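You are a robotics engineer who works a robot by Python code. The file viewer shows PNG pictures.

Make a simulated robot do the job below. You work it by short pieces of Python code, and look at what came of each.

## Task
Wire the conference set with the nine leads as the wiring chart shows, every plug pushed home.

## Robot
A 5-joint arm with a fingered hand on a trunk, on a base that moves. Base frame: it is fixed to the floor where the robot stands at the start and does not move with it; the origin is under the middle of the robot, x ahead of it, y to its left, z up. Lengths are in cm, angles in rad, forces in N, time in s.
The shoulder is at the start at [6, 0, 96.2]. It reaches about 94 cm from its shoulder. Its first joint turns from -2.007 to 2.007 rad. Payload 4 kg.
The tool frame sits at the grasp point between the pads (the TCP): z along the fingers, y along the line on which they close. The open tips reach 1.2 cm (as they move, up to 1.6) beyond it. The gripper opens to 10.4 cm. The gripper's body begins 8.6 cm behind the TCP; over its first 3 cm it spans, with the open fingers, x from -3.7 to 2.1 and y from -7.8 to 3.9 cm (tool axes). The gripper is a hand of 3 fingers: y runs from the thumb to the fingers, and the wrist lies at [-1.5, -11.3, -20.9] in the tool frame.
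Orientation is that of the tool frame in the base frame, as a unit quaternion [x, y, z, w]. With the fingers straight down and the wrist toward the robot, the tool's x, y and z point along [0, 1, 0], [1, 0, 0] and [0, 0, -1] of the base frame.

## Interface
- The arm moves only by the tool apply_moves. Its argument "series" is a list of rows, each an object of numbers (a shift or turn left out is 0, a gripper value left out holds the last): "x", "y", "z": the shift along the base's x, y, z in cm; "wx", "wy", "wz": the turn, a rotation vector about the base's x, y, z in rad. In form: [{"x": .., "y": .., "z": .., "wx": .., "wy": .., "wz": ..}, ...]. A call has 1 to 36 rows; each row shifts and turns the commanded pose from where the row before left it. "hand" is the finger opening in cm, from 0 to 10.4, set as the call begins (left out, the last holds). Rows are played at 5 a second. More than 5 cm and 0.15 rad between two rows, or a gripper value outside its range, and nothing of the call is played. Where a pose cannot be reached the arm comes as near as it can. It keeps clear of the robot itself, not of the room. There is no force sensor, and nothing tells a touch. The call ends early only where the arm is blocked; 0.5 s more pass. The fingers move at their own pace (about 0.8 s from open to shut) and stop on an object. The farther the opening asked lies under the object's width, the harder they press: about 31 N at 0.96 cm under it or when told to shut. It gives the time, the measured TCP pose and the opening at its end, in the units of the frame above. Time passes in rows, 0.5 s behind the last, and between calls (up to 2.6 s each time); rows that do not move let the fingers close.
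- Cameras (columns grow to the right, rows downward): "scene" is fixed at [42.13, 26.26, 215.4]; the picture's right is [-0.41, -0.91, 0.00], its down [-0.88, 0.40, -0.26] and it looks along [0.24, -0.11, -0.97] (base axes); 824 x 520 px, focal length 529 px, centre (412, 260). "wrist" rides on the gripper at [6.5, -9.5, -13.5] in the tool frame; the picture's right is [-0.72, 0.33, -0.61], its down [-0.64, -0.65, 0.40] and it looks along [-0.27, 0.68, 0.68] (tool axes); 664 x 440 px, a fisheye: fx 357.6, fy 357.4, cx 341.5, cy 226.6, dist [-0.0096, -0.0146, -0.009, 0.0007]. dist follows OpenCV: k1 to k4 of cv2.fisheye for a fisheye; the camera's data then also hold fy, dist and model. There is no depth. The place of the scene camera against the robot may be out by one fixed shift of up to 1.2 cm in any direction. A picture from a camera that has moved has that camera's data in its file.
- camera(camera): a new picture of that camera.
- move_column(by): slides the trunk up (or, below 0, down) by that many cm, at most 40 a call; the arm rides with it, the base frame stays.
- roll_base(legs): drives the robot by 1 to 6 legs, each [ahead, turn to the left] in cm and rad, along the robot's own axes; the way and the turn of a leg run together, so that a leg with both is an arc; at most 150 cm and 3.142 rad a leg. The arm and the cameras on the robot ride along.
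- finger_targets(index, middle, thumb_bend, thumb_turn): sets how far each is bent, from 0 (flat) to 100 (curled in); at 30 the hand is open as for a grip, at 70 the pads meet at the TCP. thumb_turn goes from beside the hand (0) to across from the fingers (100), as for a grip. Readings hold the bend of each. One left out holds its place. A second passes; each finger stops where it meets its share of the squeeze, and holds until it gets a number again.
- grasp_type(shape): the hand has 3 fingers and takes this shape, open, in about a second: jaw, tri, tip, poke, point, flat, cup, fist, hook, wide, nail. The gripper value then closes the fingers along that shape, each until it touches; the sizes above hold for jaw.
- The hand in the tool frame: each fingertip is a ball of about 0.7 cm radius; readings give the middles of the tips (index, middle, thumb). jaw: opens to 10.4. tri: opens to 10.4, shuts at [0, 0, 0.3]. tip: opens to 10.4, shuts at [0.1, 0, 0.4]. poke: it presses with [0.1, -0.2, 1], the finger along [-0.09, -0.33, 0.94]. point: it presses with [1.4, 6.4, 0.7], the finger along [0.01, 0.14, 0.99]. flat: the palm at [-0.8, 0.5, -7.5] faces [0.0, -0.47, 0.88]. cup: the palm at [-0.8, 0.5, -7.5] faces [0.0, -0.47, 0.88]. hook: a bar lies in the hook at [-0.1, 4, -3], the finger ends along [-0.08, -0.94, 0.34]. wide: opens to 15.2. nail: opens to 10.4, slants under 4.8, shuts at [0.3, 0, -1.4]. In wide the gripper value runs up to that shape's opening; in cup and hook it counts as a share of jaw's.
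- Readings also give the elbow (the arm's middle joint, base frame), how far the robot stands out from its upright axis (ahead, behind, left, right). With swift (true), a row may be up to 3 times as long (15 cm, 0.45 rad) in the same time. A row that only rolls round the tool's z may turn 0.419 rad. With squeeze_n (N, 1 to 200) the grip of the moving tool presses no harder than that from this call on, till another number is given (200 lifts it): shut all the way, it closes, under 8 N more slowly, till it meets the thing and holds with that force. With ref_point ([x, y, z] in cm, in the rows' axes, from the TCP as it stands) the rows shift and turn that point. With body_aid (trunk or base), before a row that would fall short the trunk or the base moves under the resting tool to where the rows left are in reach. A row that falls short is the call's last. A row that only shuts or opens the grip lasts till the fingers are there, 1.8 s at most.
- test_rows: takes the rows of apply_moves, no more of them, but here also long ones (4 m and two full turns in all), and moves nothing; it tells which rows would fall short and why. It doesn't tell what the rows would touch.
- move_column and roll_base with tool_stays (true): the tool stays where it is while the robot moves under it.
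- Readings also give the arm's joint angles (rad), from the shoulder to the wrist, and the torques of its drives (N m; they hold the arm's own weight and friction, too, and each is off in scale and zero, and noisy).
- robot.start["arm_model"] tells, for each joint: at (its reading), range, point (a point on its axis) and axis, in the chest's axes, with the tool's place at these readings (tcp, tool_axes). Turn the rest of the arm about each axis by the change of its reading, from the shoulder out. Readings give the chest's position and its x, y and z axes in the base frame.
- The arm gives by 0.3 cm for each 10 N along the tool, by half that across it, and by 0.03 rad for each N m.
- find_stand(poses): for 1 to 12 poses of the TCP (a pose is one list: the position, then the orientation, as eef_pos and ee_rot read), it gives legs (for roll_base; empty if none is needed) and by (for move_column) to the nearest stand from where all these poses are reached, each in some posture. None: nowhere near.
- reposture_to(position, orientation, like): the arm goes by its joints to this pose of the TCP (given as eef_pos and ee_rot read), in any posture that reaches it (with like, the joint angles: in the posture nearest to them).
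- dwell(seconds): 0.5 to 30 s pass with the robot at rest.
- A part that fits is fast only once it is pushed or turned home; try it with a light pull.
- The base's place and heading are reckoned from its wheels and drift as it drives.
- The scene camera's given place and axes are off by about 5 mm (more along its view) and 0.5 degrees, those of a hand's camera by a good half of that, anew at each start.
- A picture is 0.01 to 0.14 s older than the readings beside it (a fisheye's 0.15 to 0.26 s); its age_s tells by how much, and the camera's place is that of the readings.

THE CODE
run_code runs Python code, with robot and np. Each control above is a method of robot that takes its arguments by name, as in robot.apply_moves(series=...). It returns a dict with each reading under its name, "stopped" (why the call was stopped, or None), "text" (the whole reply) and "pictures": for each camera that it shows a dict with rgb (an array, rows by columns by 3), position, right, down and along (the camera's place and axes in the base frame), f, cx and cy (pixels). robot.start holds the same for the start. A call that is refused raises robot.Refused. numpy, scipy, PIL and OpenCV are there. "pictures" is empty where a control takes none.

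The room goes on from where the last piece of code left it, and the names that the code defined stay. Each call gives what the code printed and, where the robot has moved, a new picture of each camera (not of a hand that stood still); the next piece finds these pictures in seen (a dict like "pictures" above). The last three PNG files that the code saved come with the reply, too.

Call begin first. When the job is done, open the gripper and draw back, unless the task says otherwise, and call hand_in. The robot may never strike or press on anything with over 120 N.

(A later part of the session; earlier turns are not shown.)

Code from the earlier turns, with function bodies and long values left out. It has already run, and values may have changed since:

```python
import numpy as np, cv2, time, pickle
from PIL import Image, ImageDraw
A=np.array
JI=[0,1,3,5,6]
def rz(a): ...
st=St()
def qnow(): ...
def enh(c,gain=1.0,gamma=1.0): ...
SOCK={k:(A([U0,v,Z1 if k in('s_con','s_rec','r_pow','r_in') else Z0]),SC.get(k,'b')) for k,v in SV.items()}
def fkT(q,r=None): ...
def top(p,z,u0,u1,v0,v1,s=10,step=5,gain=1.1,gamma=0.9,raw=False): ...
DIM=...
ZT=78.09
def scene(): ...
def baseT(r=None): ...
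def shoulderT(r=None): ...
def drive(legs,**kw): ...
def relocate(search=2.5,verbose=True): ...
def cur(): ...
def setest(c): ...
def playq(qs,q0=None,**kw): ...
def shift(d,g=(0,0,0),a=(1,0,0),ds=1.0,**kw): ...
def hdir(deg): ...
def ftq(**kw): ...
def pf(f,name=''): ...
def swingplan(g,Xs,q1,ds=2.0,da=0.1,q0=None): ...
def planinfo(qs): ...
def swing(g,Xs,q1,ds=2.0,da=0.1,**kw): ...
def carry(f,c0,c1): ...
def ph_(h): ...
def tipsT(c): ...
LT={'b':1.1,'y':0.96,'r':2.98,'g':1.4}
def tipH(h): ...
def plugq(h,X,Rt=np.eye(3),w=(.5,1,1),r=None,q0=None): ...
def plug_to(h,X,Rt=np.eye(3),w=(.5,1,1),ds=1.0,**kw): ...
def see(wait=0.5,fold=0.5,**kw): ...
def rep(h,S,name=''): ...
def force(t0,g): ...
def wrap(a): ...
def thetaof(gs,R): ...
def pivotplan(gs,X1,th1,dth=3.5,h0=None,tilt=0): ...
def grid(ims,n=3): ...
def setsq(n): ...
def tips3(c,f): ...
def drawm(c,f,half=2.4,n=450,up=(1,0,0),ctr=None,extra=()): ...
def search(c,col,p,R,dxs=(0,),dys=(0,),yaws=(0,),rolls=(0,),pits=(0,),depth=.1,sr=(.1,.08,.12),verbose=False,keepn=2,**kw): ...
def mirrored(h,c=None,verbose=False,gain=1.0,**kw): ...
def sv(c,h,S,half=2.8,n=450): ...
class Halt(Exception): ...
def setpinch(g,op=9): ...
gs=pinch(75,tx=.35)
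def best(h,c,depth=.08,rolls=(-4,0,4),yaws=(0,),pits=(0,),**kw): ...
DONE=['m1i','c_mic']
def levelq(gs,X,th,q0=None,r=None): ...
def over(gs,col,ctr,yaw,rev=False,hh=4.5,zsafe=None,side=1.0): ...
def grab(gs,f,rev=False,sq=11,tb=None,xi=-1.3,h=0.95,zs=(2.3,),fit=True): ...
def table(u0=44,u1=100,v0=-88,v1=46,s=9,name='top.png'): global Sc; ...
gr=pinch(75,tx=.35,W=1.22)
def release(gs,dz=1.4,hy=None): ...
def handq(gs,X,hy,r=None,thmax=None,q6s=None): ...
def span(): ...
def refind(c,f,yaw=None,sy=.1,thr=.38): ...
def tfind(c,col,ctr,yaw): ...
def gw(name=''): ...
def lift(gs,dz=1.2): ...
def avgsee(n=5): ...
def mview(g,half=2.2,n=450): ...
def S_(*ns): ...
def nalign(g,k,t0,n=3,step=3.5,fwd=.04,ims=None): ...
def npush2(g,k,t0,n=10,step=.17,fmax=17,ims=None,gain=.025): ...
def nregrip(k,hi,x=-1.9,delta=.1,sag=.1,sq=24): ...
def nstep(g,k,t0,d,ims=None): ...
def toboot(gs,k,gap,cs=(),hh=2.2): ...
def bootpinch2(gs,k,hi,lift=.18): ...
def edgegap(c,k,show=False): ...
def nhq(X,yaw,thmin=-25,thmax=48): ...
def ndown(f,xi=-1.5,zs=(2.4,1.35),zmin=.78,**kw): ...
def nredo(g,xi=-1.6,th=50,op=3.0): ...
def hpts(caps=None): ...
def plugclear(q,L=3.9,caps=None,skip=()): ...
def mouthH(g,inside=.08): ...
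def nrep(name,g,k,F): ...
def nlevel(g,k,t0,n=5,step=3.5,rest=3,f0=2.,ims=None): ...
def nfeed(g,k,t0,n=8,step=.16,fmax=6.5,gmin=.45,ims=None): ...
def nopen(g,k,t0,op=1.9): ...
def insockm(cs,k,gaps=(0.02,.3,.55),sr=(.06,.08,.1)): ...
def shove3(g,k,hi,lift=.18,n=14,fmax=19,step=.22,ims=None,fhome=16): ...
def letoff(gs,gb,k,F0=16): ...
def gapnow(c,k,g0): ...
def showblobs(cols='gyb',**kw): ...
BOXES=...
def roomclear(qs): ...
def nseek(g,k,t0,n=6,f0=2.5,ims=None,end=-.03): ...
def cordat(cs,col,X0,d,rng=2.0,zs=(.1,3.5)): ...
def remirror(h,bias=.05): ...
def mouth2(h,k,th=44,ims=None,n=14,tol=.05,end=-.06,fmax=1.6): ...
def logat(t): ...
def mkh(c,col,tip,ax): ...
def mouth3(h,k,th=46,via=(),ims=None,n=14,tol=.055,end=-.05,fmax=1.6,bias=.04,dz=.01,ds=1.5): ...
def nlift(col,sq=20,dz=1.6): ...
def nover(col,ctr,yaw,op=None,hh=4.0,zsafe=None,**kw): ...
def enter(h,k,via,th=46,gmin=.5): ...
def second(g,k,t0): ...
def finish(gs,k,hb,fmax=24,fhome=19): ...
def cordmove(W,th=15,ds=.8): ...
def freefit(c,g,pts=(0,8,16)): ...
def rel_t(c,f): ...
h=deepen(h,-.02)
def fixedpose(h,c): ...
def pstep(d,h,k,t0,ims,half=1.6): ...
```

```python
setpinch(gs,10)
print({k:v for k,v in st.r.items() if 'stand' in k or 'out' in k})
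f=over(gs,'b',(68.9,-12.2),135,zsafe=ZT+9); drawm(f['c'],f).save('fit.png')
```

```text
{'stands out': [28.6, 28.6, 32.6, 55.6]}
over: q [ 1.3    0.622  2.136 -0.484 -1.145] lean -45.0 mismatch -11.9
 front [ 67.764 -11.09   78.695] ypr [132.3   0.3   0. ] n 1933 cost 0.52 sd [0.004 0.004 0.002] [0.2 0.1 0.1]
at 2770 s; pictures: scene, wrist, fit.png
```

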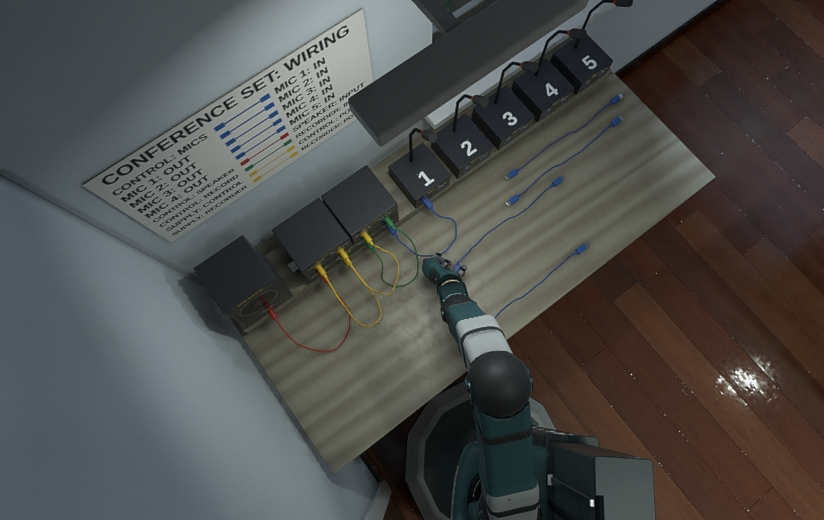

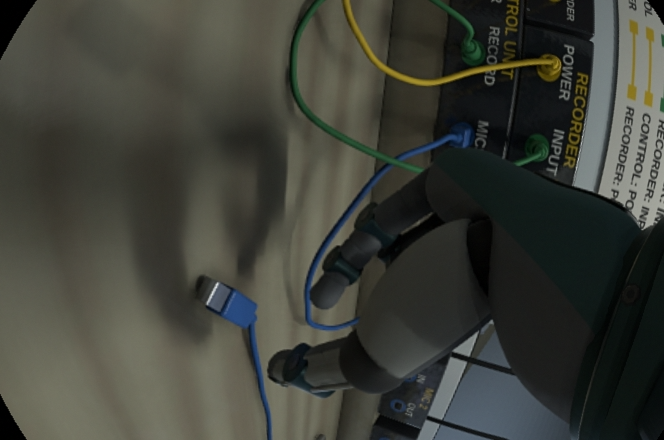

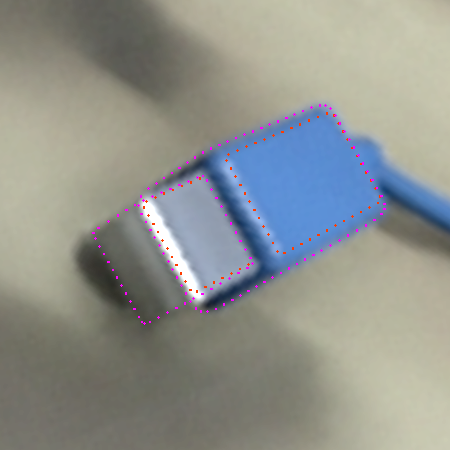

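```python
h=grab(gs,f,sq=10,h=.95); gw(); drawm(h['c'],h).save('fit.png')
```

```text
down: yaw 131.9 mismatch -10.5 lean -45.0 I,T [[-1.41, -1.61, 0.39], [-0.6, 2.17, 0.42]] F [-0.6  0.5  0.8] cost 0.68
Traceback (most recent call last):
  File "code431", line 1, in <module>
    h=grab(gs,f,sq=10,h=.95); gw(); drawm(h['c'],h).save('fit.png')
Halt: down
at 2773 s; pictures: scene, wrist, halt.png
```

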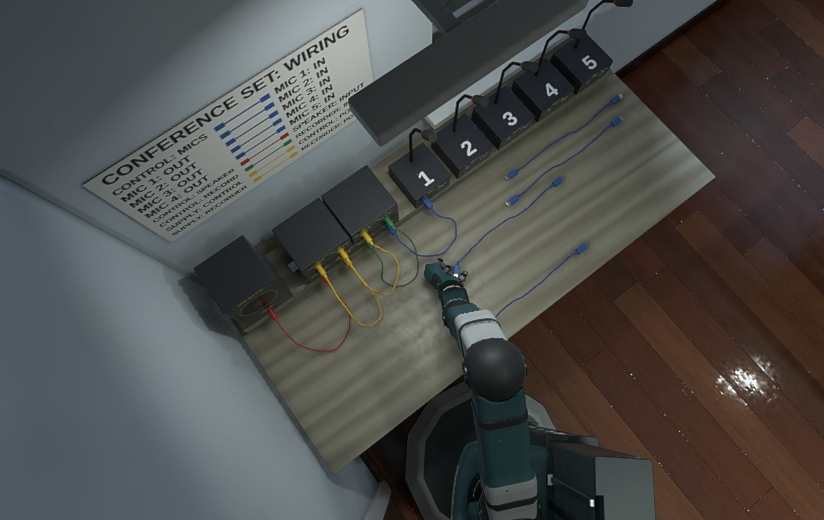

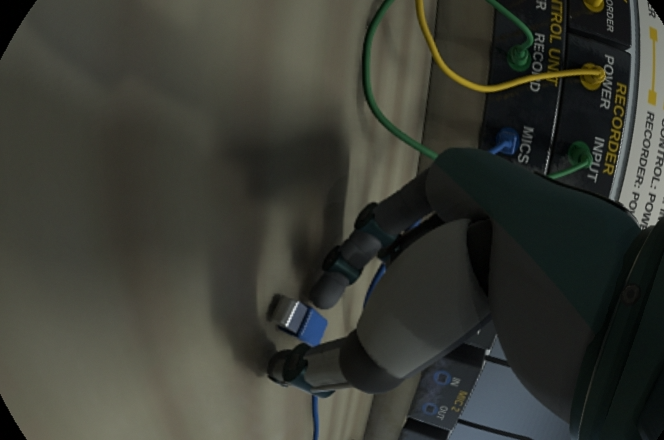

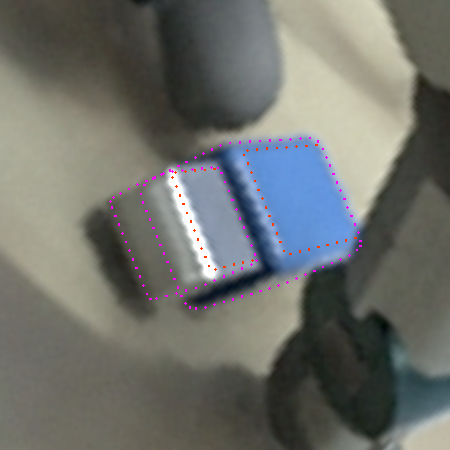

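```python
def bclose(gs,f,xi=-1.4,sq=10,rev=False):
    c=f['c']; T=A(tips3(c,f)); s=1 if rev else -1; d=f['R'][:,1]*(s*(.74+.64)-T[0,1])+f['R'][:,0]*np.clip(xi-T[0,0],-.5,.5); d[2]=0
    shift(d,g=gs['g'],a=gs['y'],ds=.3); ftq(thumb_bend=gs['tb']-3); setsq(sq); ftq(thumb_bend=gs['tb']+12); c=see(.6); gw('closed')
    y=c['R']@gs['y']; yw=np.degrees(np.arctan2(y[1],y[0]))+90+180*rev; G=tipsT(c)[[0,2]].mean(0); G[2]=f['p'][2]
    h=search(c,'b',G+hdir(yw)*(-xi),rz(np.radians(yw)),dxs=(0,.3,-.3),depth=.04,sr=(.04,.04,.12)); h['tx']=gs['tx']; h['rev']=rev; ph_(h); return h
c=see(); f=refind(c,f,sy=.05); pf(f)
h=bclose(gs,f,xi=-1.5); c=lift(gs,1.0); drawm(h['c'],h).save('fit.png')
```

```text
front [ 67.703 -11.159  78.695] ypr [131.7   0.4   0.3] n 1811 cost 0.70 sd [0.005 0.005 0.002] [0.2 0.1 0.1]
closed width 1.01 bend [74.0, 100.0, 61.0, 99.0] [ 0.47 -0.3  -0.32] [ 0.37 -2.56  0.5 ] span 2.41
  held: tip [ 2.59  -2.015 -1.655] axis [ 0.672 -0.285 -0.684] theta -49.6 side 19.7 ypr [127.9   2.8  -0.3] cost 0.61 I,M,T [[-1.52, -1.02, 0.44], [1.28, -2.08, 5.21], [-1.5, 1.38, 0.26]]
lifted width 1.03 bend [74.0, 100.0, 61.0, 97.0] [ 0.47 -0.3  -0.32] [ 0.8  -2.56  0.5 ] span 2.43
at 2779 s; pictures: scene, wrist, fit.png
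```

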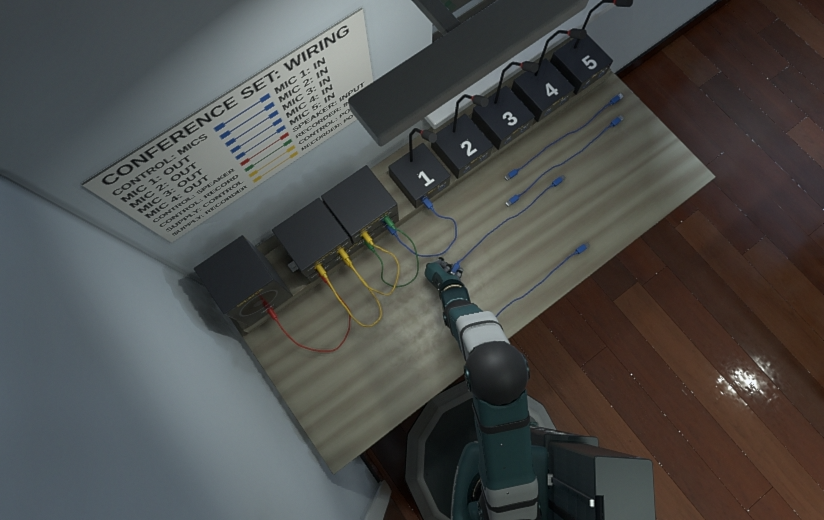

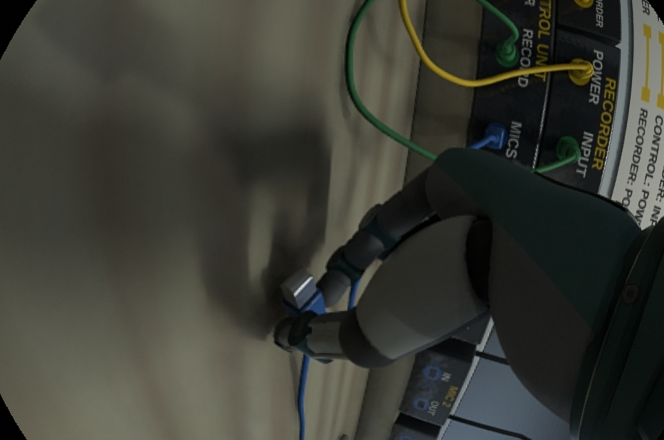

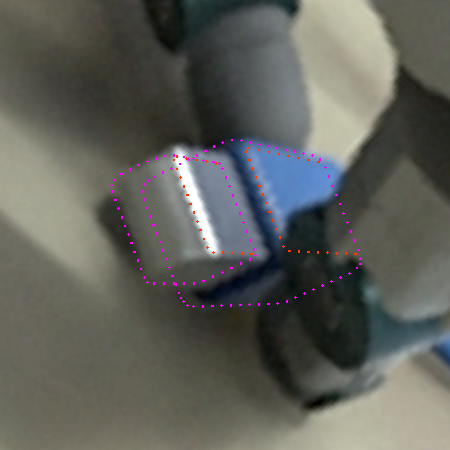

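```python
p,R=carry(h,h['c'],c)
g=search(c,'b',p,R,pits=(0,15,30),rolls=(0,20,-20),yaws=(0,-10),depth=.15,sr=(.2,.2,.2),verbose=True,keepn=3)
grid([drawm(c,g).resize((700,700)),enh(c['rgb'],1.8,.8) if False else Image.fromarray(np.clip(c['rgb']*2.,0,255).astype(np.uint8)).crop((250,240,390,380)).resize((700,700),Image.LANCZOS)],2).save('fit.png')
```

```text
held: tip [ 2.647 -1.698 -1.991] axis [ 0.628 -0.147 -0.764] theta -47.2 side 17.7 ypr [119.2   6.9 -12.9] cost 0.76 I,M,T [[-1.54, -1.14, 0.25], [1.7, -2.77, 4.55], [-1.63, 1.28, 0.3]]
  held: tip [ 2.579 -1.6   -1.811] axis [ 0.631 -0.16  -0.759] theta -47.2 side 16.9 ypr [120.    6.7 -13.3] cost 0.78 I,M,T [[-1.36, -1.06, 0.32], [1.86, -2.76, 4.62], [-1.42, 1.36, 0.38]]
  held: tip [ 2.431 -1.758 -1.974] axis [ 0.493 -0.261 -0.83 ] theta -57.7 side 14.0 ypr [125.2  16.  -15.7] cost 0.76 I,M,T [[-1.41, -1.01, 0.53], [2.44, -2.96, 4.15], [-1.34, 1.41, 0.65]]
at 2779 s; pictures: fit.png
```

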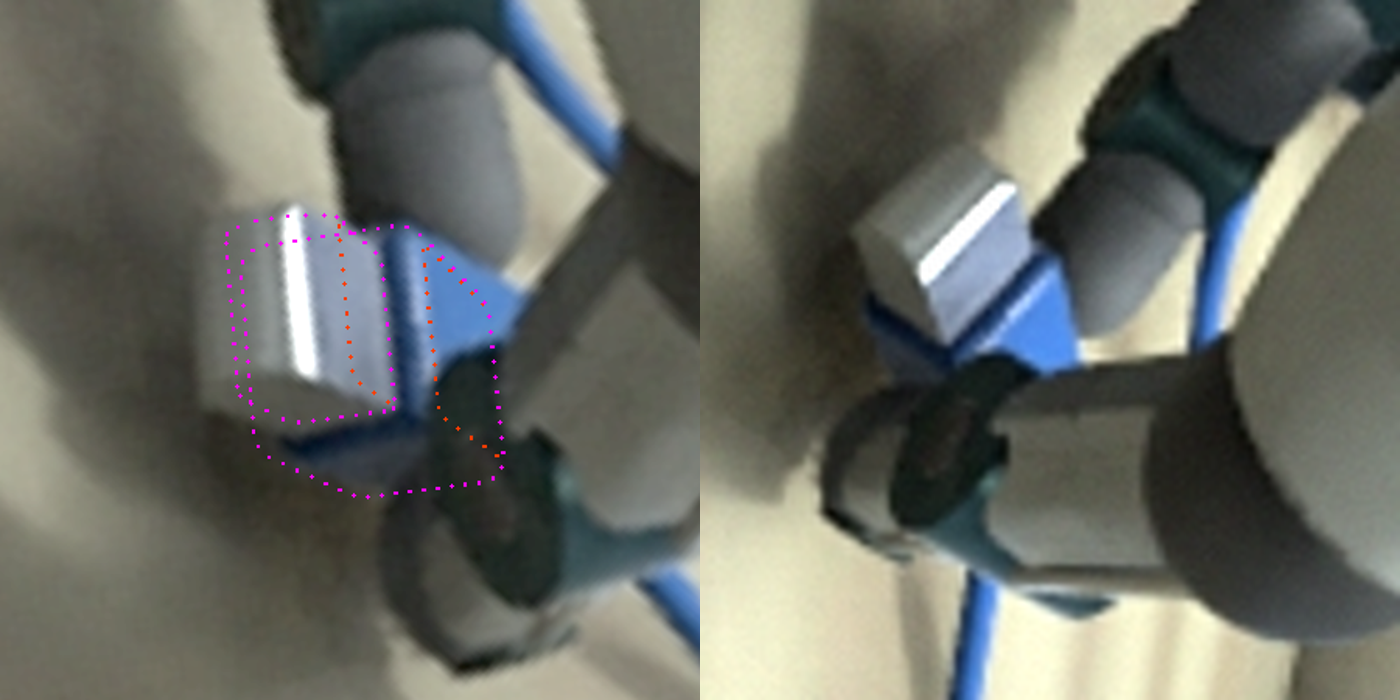

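```python
P,R=cur(); G=P+R@gs['g']; print(G,thetaof(gs,R))
playq(pivotplan(gs,A([62,-15,ZT+1.6]),-45)); playq(pivotplan(gs,A([58,-21,ZT+1.6]),-45)); c=see(); gw()
table(46,92,-56,2,s=16)
```

```text
[ 68.727 -12.119  79.987] -45.21361208280789
 width 1.03 bend [74.0, 100.0, 61.0, 97.0] [ 0.47 -0.3  -0.32] [ 0.8  -2.56  0.5 ] span 2.43
at 2782 s; pictures: scene, wrist, top.png
```

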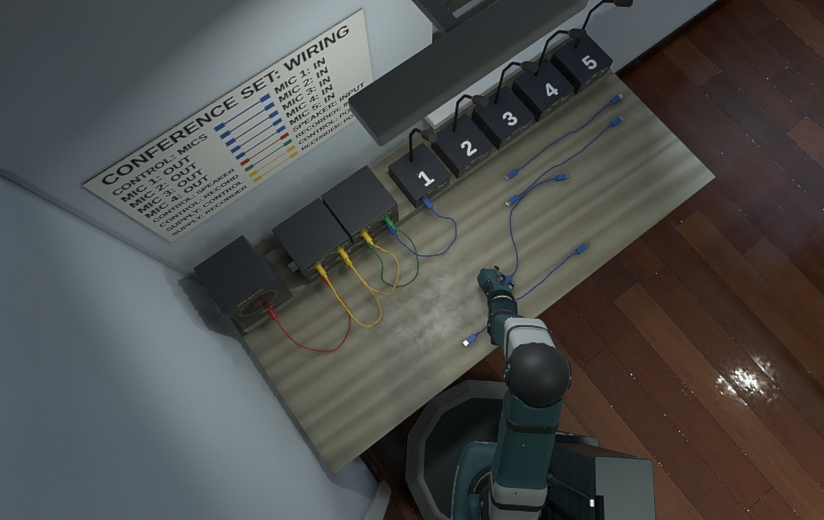

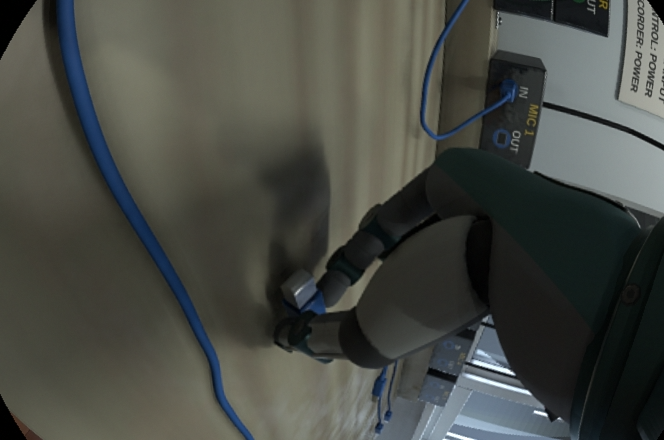

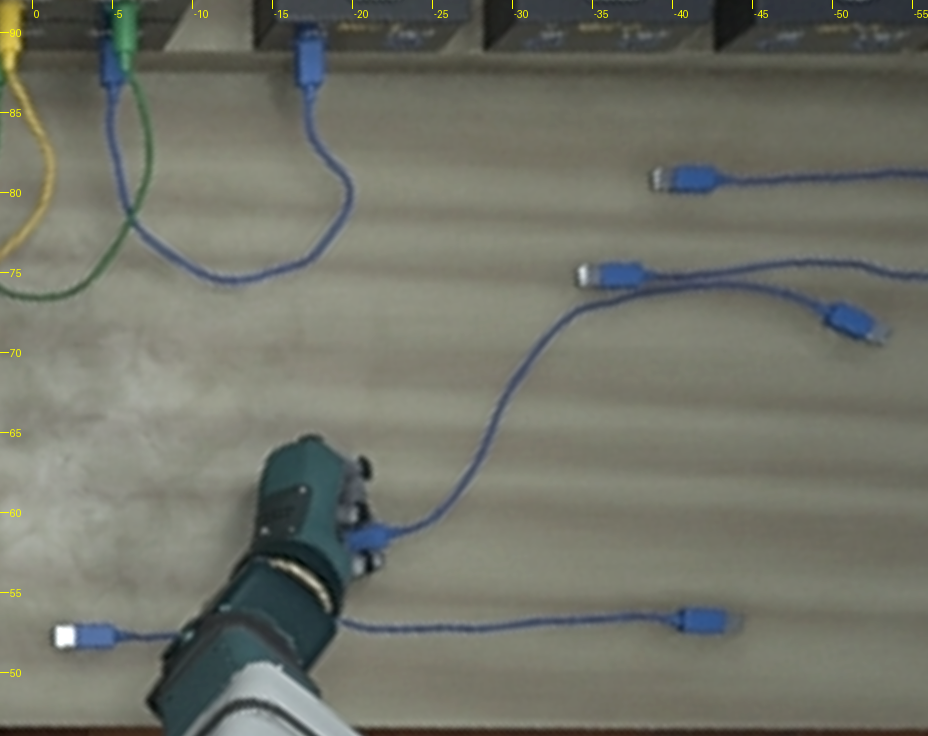

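```python
playq(pivotplan(gs,A([58,-21,ZT+1.1]),-42)); playq(pivotplan(gs,A([61,-22,ZT+1.0]),15)); c=see(); gw(); im1=Image.fromarray(c['rgb'])
if span()<1.9: raise Halt('lost')
playq(pivotplan(gs,A([71,-24,ZT+1.0]),50)); c=see(); gw()
table(46,92,-56,2,s=16); im1.save('a.png')
```

```text
width 0.95 bend [74.0, 100.0, 69.0, 99.0] [ 0.61 -0.31 -0.34] [ 0.4  -2.64  0.48] span 2.48
 width 1.07 bend [75.0, 100.0, 69.0, 99.0] [ 0.5  -0.42 -0.25] [ 0.32 -2.83  0.59] span 2.56
at 2793 s; pictures: scene, wrist, top.png, a.png
```

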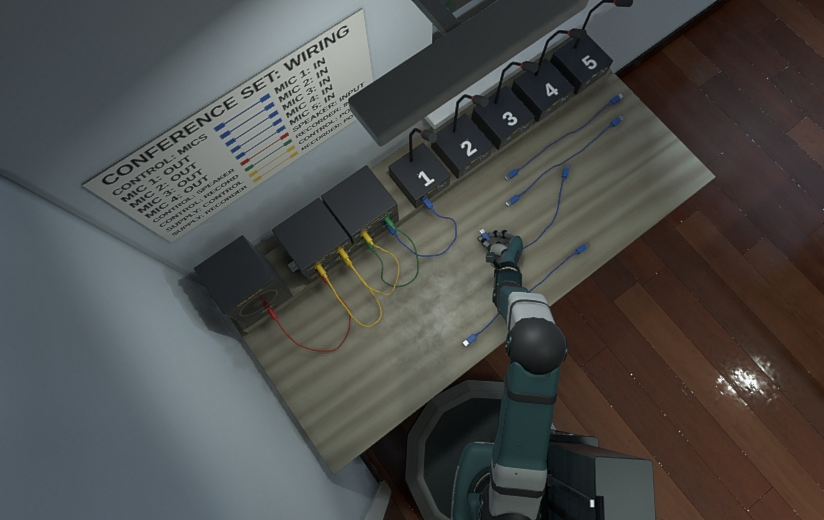

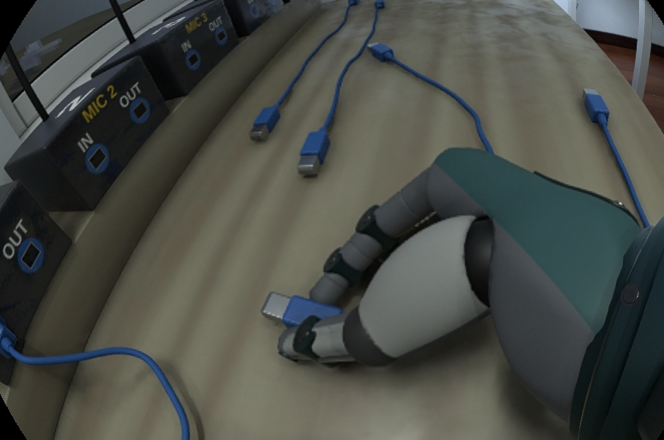

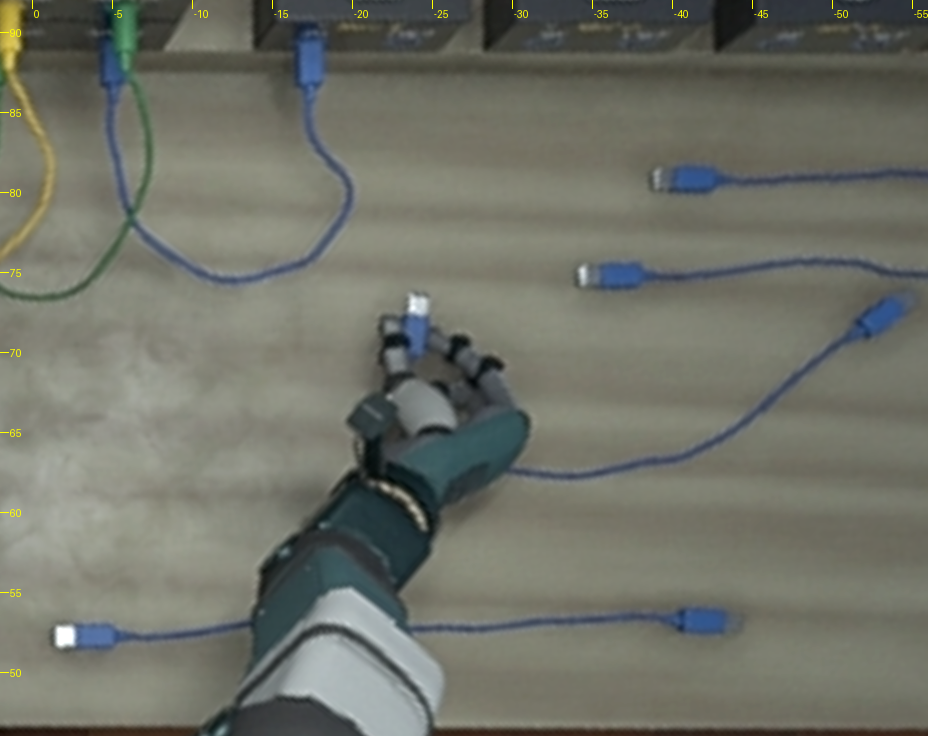

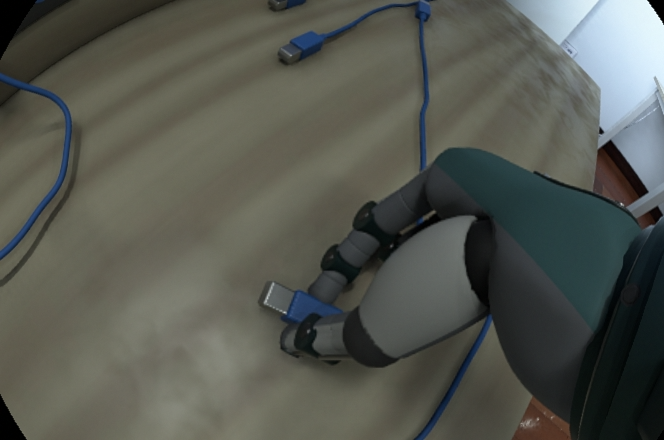

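```python
G=c['P']+c['R']@gs['g']; release(gs); c=see(); f=tfind(c,'b',G,-5); pf(f); drawm(c,f).save('fit.png')
S=SOCK['m1o'][0]
for th in (44,47,50,53):
    q,e=levelq(gs,S-[3,0,0],th); y=fkT(q)[1]@gs['y']; print(th,'heading at socket %.1f'%(np.degrees(np.arctan2(y[1],y[0]))+90),q[JI])
S_('down3','retrack','tips3')
```

```text
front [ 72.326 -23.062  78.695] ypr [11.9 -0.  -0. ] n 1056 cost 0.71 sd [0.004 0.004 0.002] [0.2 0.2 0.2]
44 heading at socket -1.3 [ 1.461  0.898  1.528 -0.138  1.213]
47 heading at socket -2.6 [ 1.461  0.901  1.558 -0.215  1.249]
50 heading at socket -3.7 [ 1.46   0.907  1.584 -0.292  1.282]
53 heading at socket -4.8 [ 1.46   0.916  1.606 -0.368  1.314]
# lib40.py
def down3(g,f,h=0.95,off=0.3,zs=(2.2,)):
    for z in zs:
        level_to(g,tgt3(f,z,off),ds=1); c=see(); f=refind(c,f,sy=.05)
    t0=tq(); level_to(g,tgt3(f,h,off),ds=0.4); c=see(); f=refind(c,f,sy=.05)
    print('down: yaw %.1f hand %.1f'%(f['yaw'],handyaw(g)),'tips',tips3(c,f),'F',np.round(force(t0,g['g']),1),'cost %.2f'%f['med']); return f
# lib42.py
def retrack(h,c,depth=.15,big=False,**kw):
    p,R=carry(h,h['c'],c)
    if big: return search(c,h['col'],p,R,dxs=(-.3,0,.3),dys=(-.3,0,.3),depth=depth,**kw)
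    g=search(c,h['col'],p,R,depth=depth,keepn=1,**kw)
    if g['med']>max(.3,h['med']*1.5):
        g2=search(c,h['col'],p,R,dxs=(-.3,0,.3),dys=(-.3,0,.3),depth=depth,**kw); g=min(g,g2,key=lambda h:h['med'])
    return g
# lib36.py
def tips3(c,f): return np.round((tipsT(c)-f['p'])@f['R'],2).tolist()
at 2798 s; pictures: scene, wrist, fit.png
```

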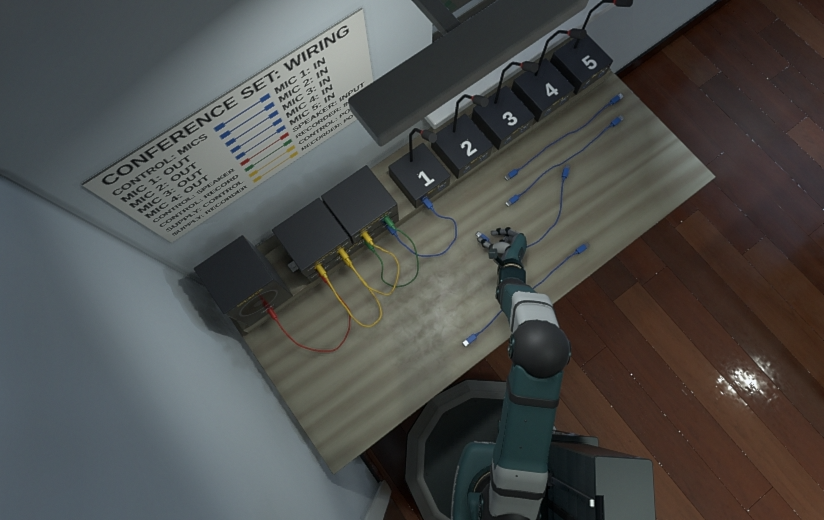

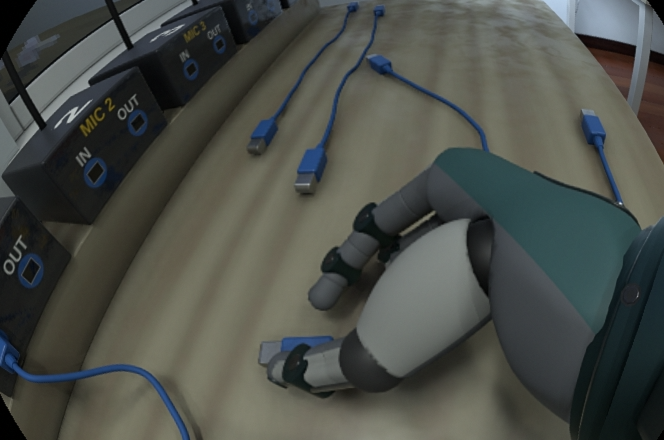

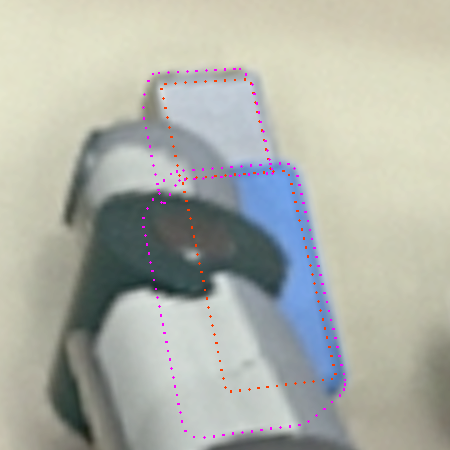

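```python
E=A([c_['r']['stands out'] for c_ in st.log if 'r' in c_ and 'stands out' in c_['r']]); print(E.min(0),robot.start.get('stands out'))
print(robot.start['text'][:1500] if 'text' in robot.start else robot.start.keys())
Sc=scene()
a=Image.fromarray(np.clip(robot.start['pictures']['scene']['rgb']*1.8,0,255).astype(np.uint8)); b=Image.fromarray(np.clip(Sc['rgb']*1.8,0,255).astype(np.uint8))
grid([a.crop((324,220,824,520)).resize((1000,600)),b.crop((324,220,824,520)).resize((1000,600))],1).save('a.png')
top(Sc,1,-30,70,-90,60,s=6,step=10,gain=1.8).save('b.png')
```

```text
[28.6 28.6 32.6 32.6] [34.1, 28.6, 32.6, 65.2]
time_s: 0.0
eef_pos: [30.46, -57.47, 102.02]
ee_rot: [0.983, 0.186, 0.002, -0.001]
grip_width: 10.37
shape: jaw
bend: [30.0, 30.0, 30.0, 97.0]
fingertips: [[0.65, 5.73, 0.3], [-1.11, 5.93, 0.41], [-0.1, -5.94, 0.22]]
joint angles: [1.194, 0.363, 0.0, 1.419, 0.0, 0.714, 0.005]
joint torques: [0.86, -10.68, 0.17, -6.06, 0.07, -1.05, 0.19]
elbow: [11.66, -14.36, 126.41]
trunk travel left (down, up): [-47.5, 51.5]
robot x, y, heading: [0.15, 0.04, 0.002]
stands out: [34.1, 28.6, 32.6, 65.2]
chest position: [-0.01, -0.0, 96.19]
chest axes: [[1.0, 0.0, 0.0], [0.0, 1.0, 0.0001], [0.0, -0.0001, 1.0]]
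at 2798 s; pictures: a.png, b.png
```

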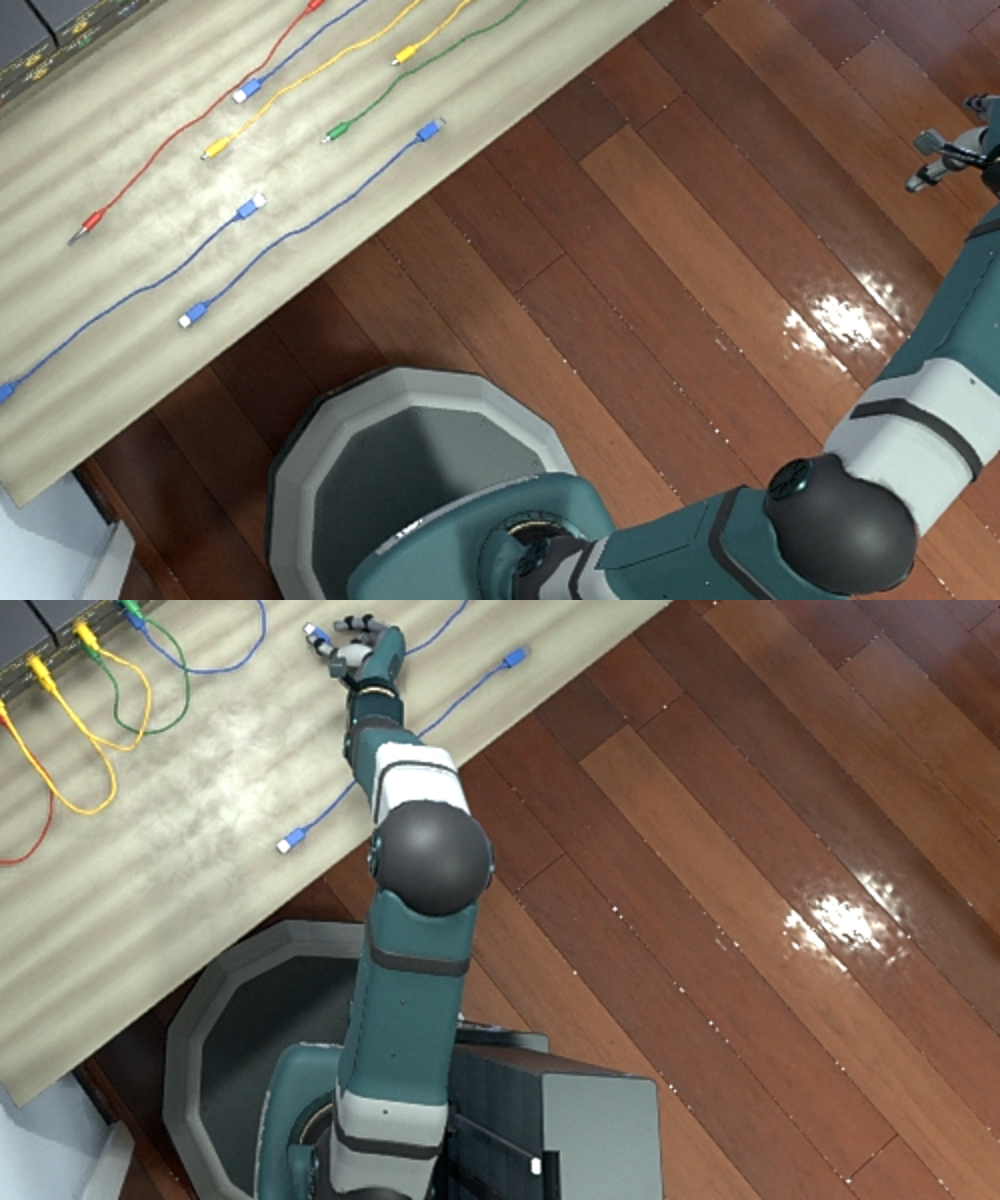

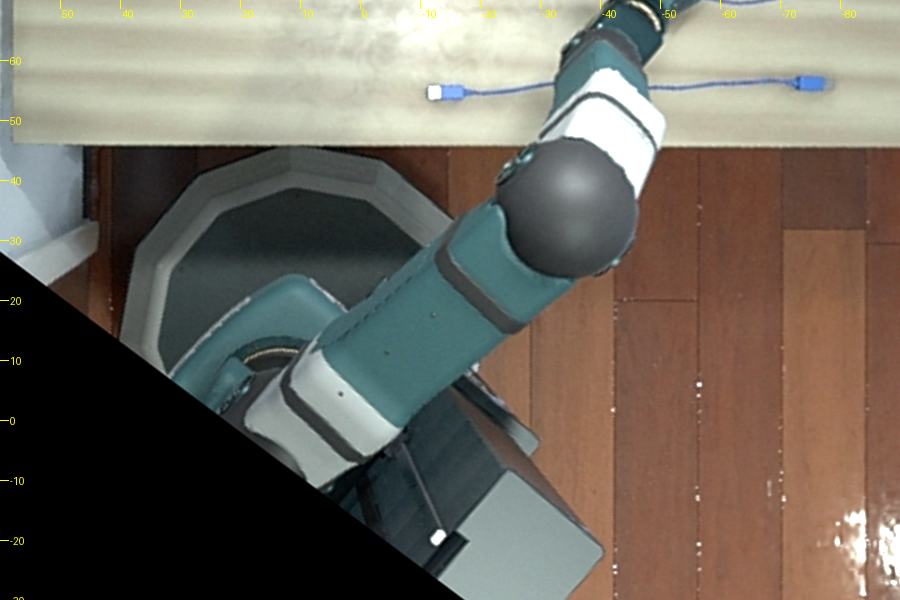

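```python
shift([0,0,7],g=gs['g'],a=gs['y'],ds=2); drive([[-4.5,0]]); c=relocate(); c=relocate(); setest(c); print(baseT(),shoulderT())
for th in (47,50,53):
    q,e=levelq(gs,S-[3,0,0],th); y=fkT(q)[1]@gs['y']; print(th,'heading at socket %.1f'%(np.degrees(np.arctan2(y[1],y[0]))+90),q[JI])
f=over(gs,'b',f['ctr'],f['yaw']); drawm(f['c'],f).save('fit.png')
```

```text
relocate 8 rings: shift [0.235 0.245] turn deg -0.17 dz -0.09 rms 0.23
relocate 8 rings: shift [-0.013 -0.025] turn deg 0.00 dz -0.08 rms 0.22
(array([14.984,  6.935]), np.float64(0.8567666419465522)) [ 19.224  11.169 106.179]
47 heading at socket 0.7 [ 1.395  0.916  1.525 -0.197  1.249]
50 heading at socket -0.4 [ 1.395  0.921  1.551 -0.274  1.282]
53 heading at socket -1.4 [ 1.395  0.93   1.574 -0.35   1.314]
over: q [1.536 0.792 1.645 0.151 0.808] lean 21.4 mismatch 0.0
 front [ 72.353 -23.027  78.696] ypr [12.   0.  -0.1] n 1377 cost 0.62 sd [0.002 0.002 0.002] [0.2 0.2 0.1]
at 2804 s; pictures: scene, wrist, fit.png
```

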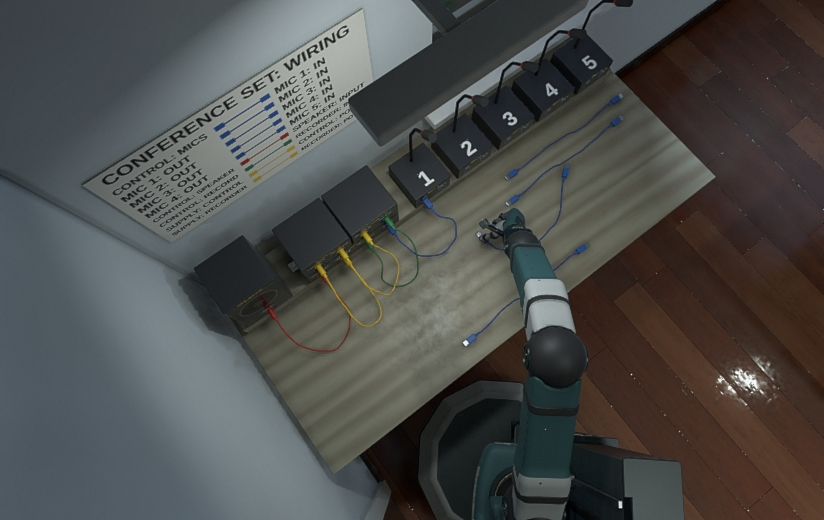

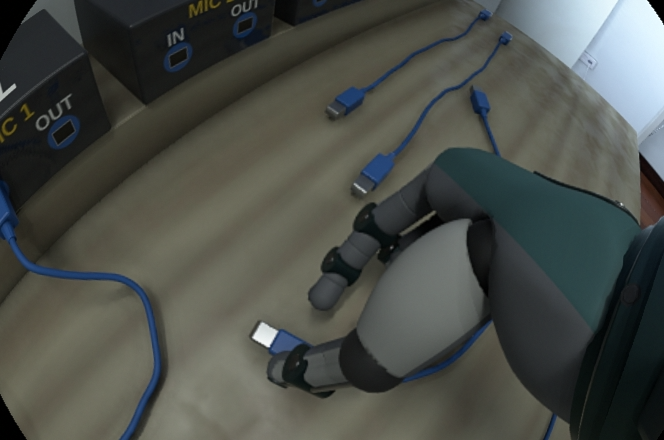

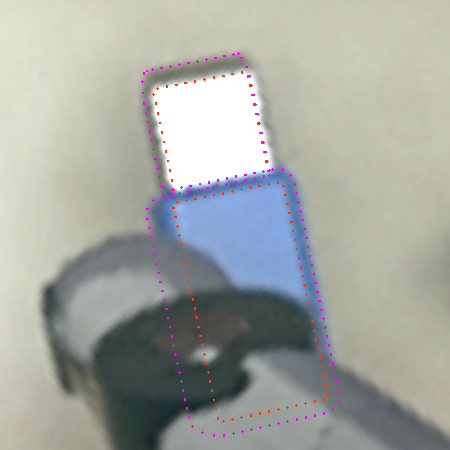

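```python
def bdown(gs,f,xi=-1.35,h=.92,zs=(2.3,),rev=False,hy=None):
    for z in list(zs)+[h]:
        y_=f['yaw']+180*rev if hy is None else hy; X=f['p']+f['R'][:,0]*xi+hdir(y_-90)*0.3; X[2]=ZT+z; q1,e,th,y2=handq(gs,X,y_)
        if e>.05 or np.abs(q1-qnow()).max()>.7: raise Halt('grab pose %s'%q1)
        t0=tq(); swing(gs['g'],[X],q1,ds=1 if z>h else .4); c=see(); f=refind(c,f,sy=.05)
    F=force(t0,gs['g']); T=A(tips3(c,f)); print('down: yaw %.1f mismatch %.1f lean %.1f'%(f['yaw'],wrap(y2-f['yaw']-180*rev),th),'I,T',T[[0,2]].tolist(),'F',np.round(F,1),'cost %.2f'%f['med'])
    if f['med']>.9 or T[0,2]>.55 or abs(abs(T[0,1])-1.65)>.45: drawm(c,f).save('halt.png'); raise Halt('down')
    f['c']=c; return f
f=bdown(gs,f); h=bclose(gs,f,xi=-1.35); h1=h
P,R=cur(); G=P+R@gs['g']
playq(pivotplan(gs,A([G[0]+2,G[1]-1,ZT+.95]),49)); c=see(); gw('pivot')
y=c['R']@gs['y']; yw=np.degrees(np.arctan2(y[1],y[0]))+90; G=tipsT(c)[[0,2]].mean(0); print(G[2]-ZT); G[2]=ZT+.62
h=search(c,'b',G+hdir(yw)*1.35,rz(np.radians(yw)),dxs=(0,.3,-.3),pits=(0,8),depth=.08,sr=(.1,.1,.12),verbose=True); h['tx']=gs['tx']
grid([drawm(h1['c'],h1),drawm(c,h)],2).save('fit.png')
```

```text
down: yaw 12.1 mismatch -0.1 lean 21.7 I,T [[-1.39, -1.46, 0.47], [-1.39, 2.35, 0.72]] F [-0.6  0.3  0.7] cost 0.25
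closed width 1.03 bend [75.0, 100.0, 68.0, 99.0] [ 0.53 -0.29 -0.24] [ 0.18 -2.65  0.47] span 2.49
  held: tip [ 2.676 -1.388  1.464] axis [ 0.915 -0.034  0.402] theta 18.8 side 21.5 ypr [17.2  0.  -4.6] cost 0.33 I,M,T [[-1.38, -1.17, 0.36], [-4.96, -1.97, 4.89], [-1.34, 1.32, 0.31]]
pivot width 0.97 bend [75.0, 100.0, 68.0, 99.0] [ 0.4  -0.45 -0.27] [ 0.32 -2.69  0.59] span 2.40
0.8804947081729324
  held: tip [ 1.819 -1.08   2.116] axis [0.642 0.108 0.759] theta 48.1 side 25.5 ypr [-5.   0.1 -0.3] cost 0.31 I,M,T [[-1.35, -0.99, 0.28], [-6.48, -1.71, 2.78], [-0.99, 1.38, 0.09]]
  held: tip [ 1.825 -1.083  2.108] axis [0.644 0.107 0.758] theta 47.8 side 25.4 ypr [-4.9  0.3 -0.6] cost 0.31 I,M,T [[-1.35, -0.99, 0.27], [-6.47, -1.72, 2.79], [-0.98, 1.38, 0.09]]
at 2814 s; pictures: scene, wrist, fit.png
```

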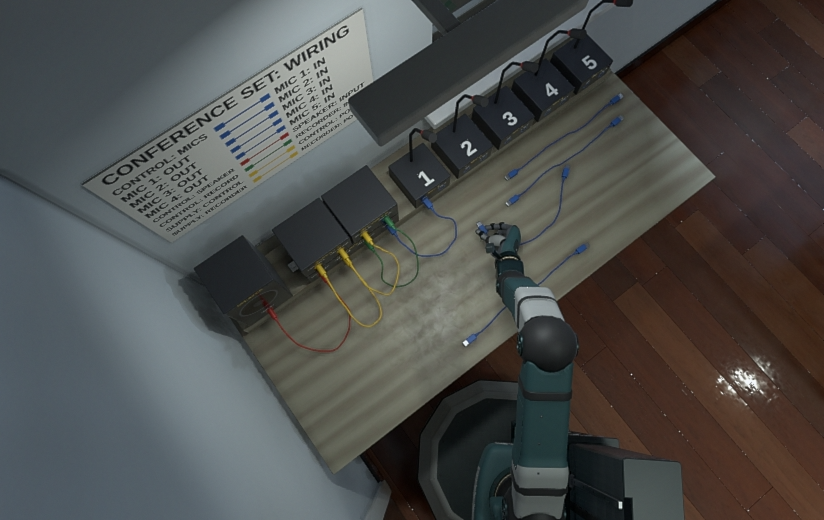

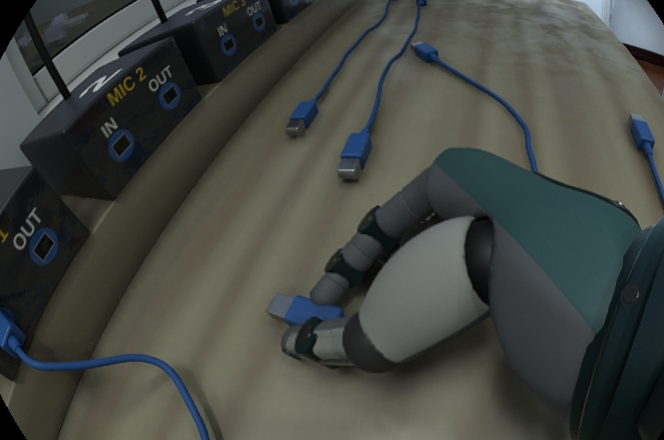

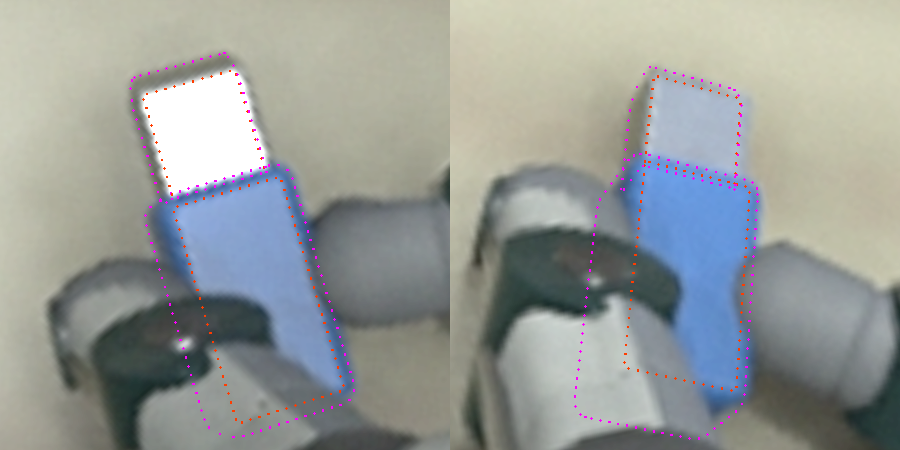

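```python
shift([0,0,2.5],g=gs['g'],a=gs['y'],ds=.5); c=see(); gw('up'); h=best(h,c,pits=(0,6),depth=.06); ph_(h)
k='m1o'; S=SOCK[k][0]; q1,e,a=plugq(h,S-[2.5,0,0],w=(1,2,.9),q0=qnow()); print(q1[JI],e,a,plugclear(q1),roomclear([q1]))
drawm(c,h,n=600).save('fit.png')
```

```text
up width 0.86 bend [74.0, 100.0, 60.0, 99.0] [ 0.28 -0.29 -0.36] [ 0.27 -2.42  0.38] span 2.25
  held: tip [ 1.876 -0.963  1.971] axis [0.664 0.146 0.733] theta 48.0 side 25.0 ypr [-7.5  1.5  1.6] cost 0.34 I,M,T [[-1.37, -1.12, 0.22], [-6.27, -1.79, 2.94], [-1.14, 1.12, 0.05]]
[ 1.406  0.873  1.616 -0.265  1.23 ] 0.0004866704059292615 [0.63  0.051 0.321] ((3.81, 'm1i'), 'panel 4.70') 7.9
at 2815 s; pictures: scene, wrist, fit.png
```

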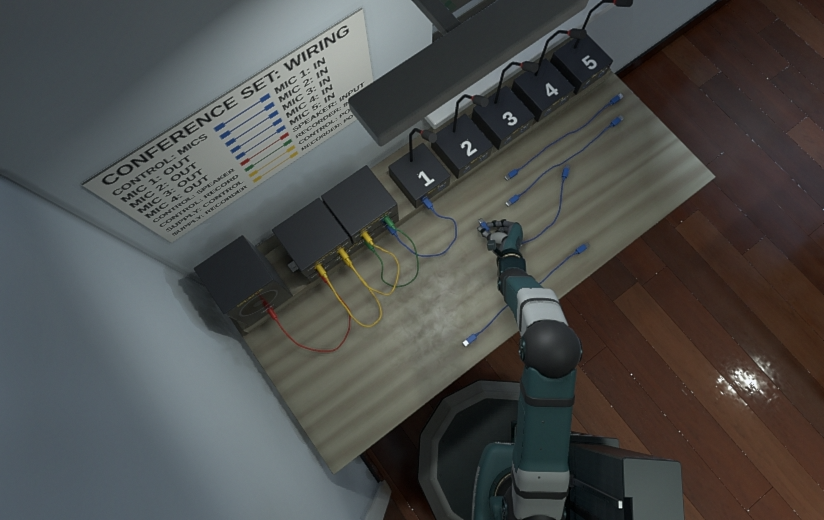

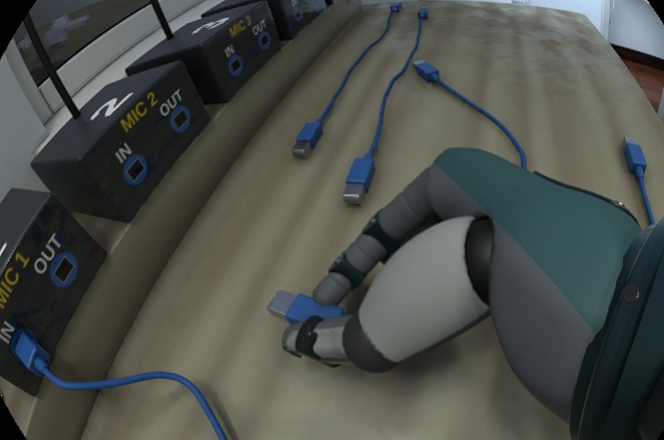

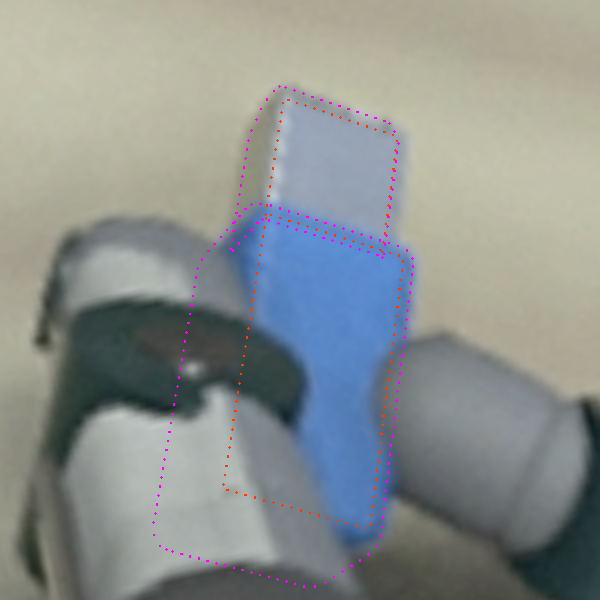

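```python
ftq(thumb_bend=gs['tb']+12); c=see(); gw('re'); h=best(h,c,depth=.05); ph_(h)
def bfront(h,k,off=2.5,via=(),w=(1,2,.9)):
    S=SOCK[k][0]; q1,e,a=plugq(h,S-[off,0,0],w=w,q0=qnow()); qs=swingplan(tipH(h),[A(v,float) for v in via]+[S-[off,0,0]],q1,ds=1.2,da=.08); print(np.round(a,1),planinfo(qs),roomclear(qs),plugclear(q1)); playq(qs)
    c=see(); gw(); h=best(h,c,pits=(0,5),depth=.03); rep(h,S); return h
h=bfront(h,k,via=[(79,-23.5,85)])
plug_to(h,S-[1.1,0,0],w=(1,2,.9),ds=.6); c=avgsee(3); h=mirrored(h,c,True); rep(h,S)
grid([sv(c,h,S,half=3,n=700),mview(h,2.2,700)],2).save('fit.png')
```

```text
re width 0.87 bend [74.0, 100.0, 68.0, 99.0] [ 0.45 -0.14 -0.18] [ 0.24 -2.4   0.48] span 2.36
  held: tip [ 1.951 -0.896  1.911] axis [0.665 0.136 0.734] theta 47.2 side 24.3 ypr [-6.9  1.5  0. ] cost 0.36 I,M,T [[-1.12, -1.13, 0.09], [-6.3, -1.72, 2.82], [-1.09, 1.22, -0.09]]
[0.3 0.  0.2] rows 10 zmin 79.3 umax 83.8 vmax -11.9 8.0 ((3.72, 'm1i'), 'panel 4.75')
 width 0.87 bend [74.0, 100.0, 68.0, 99.0] [ 0.45 -0.14 -0.18] [ 0.24 -2.4   0.48] span 2.36
 tip-socket [-2.52 -0.08  0.18] ypr [ 0.4  2.9 -3.5] tipH [ 2.01 -0.9   1.82] cost 0.31 tq [  0.88 -14.09  -4.39  -1.3 ] rings 4
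   mirror e 0.37 contrast 14 text -2 at z 88.26 [ 7  7  7  6  6  6  6  7 10 16 20 20 18 14  9  6  6  5  5  5  5]
 tip-socket [-0.99 -0.03 -0.42] ypr [ 1.1 -2.   3.3] tipH [ 1.86 -0.76  2.17] cost 0.32 tq [  0.82 -14.63  -4.67  -1.25] rings 3
at 2821 s; pictures: scene, wrist, fit.png
```

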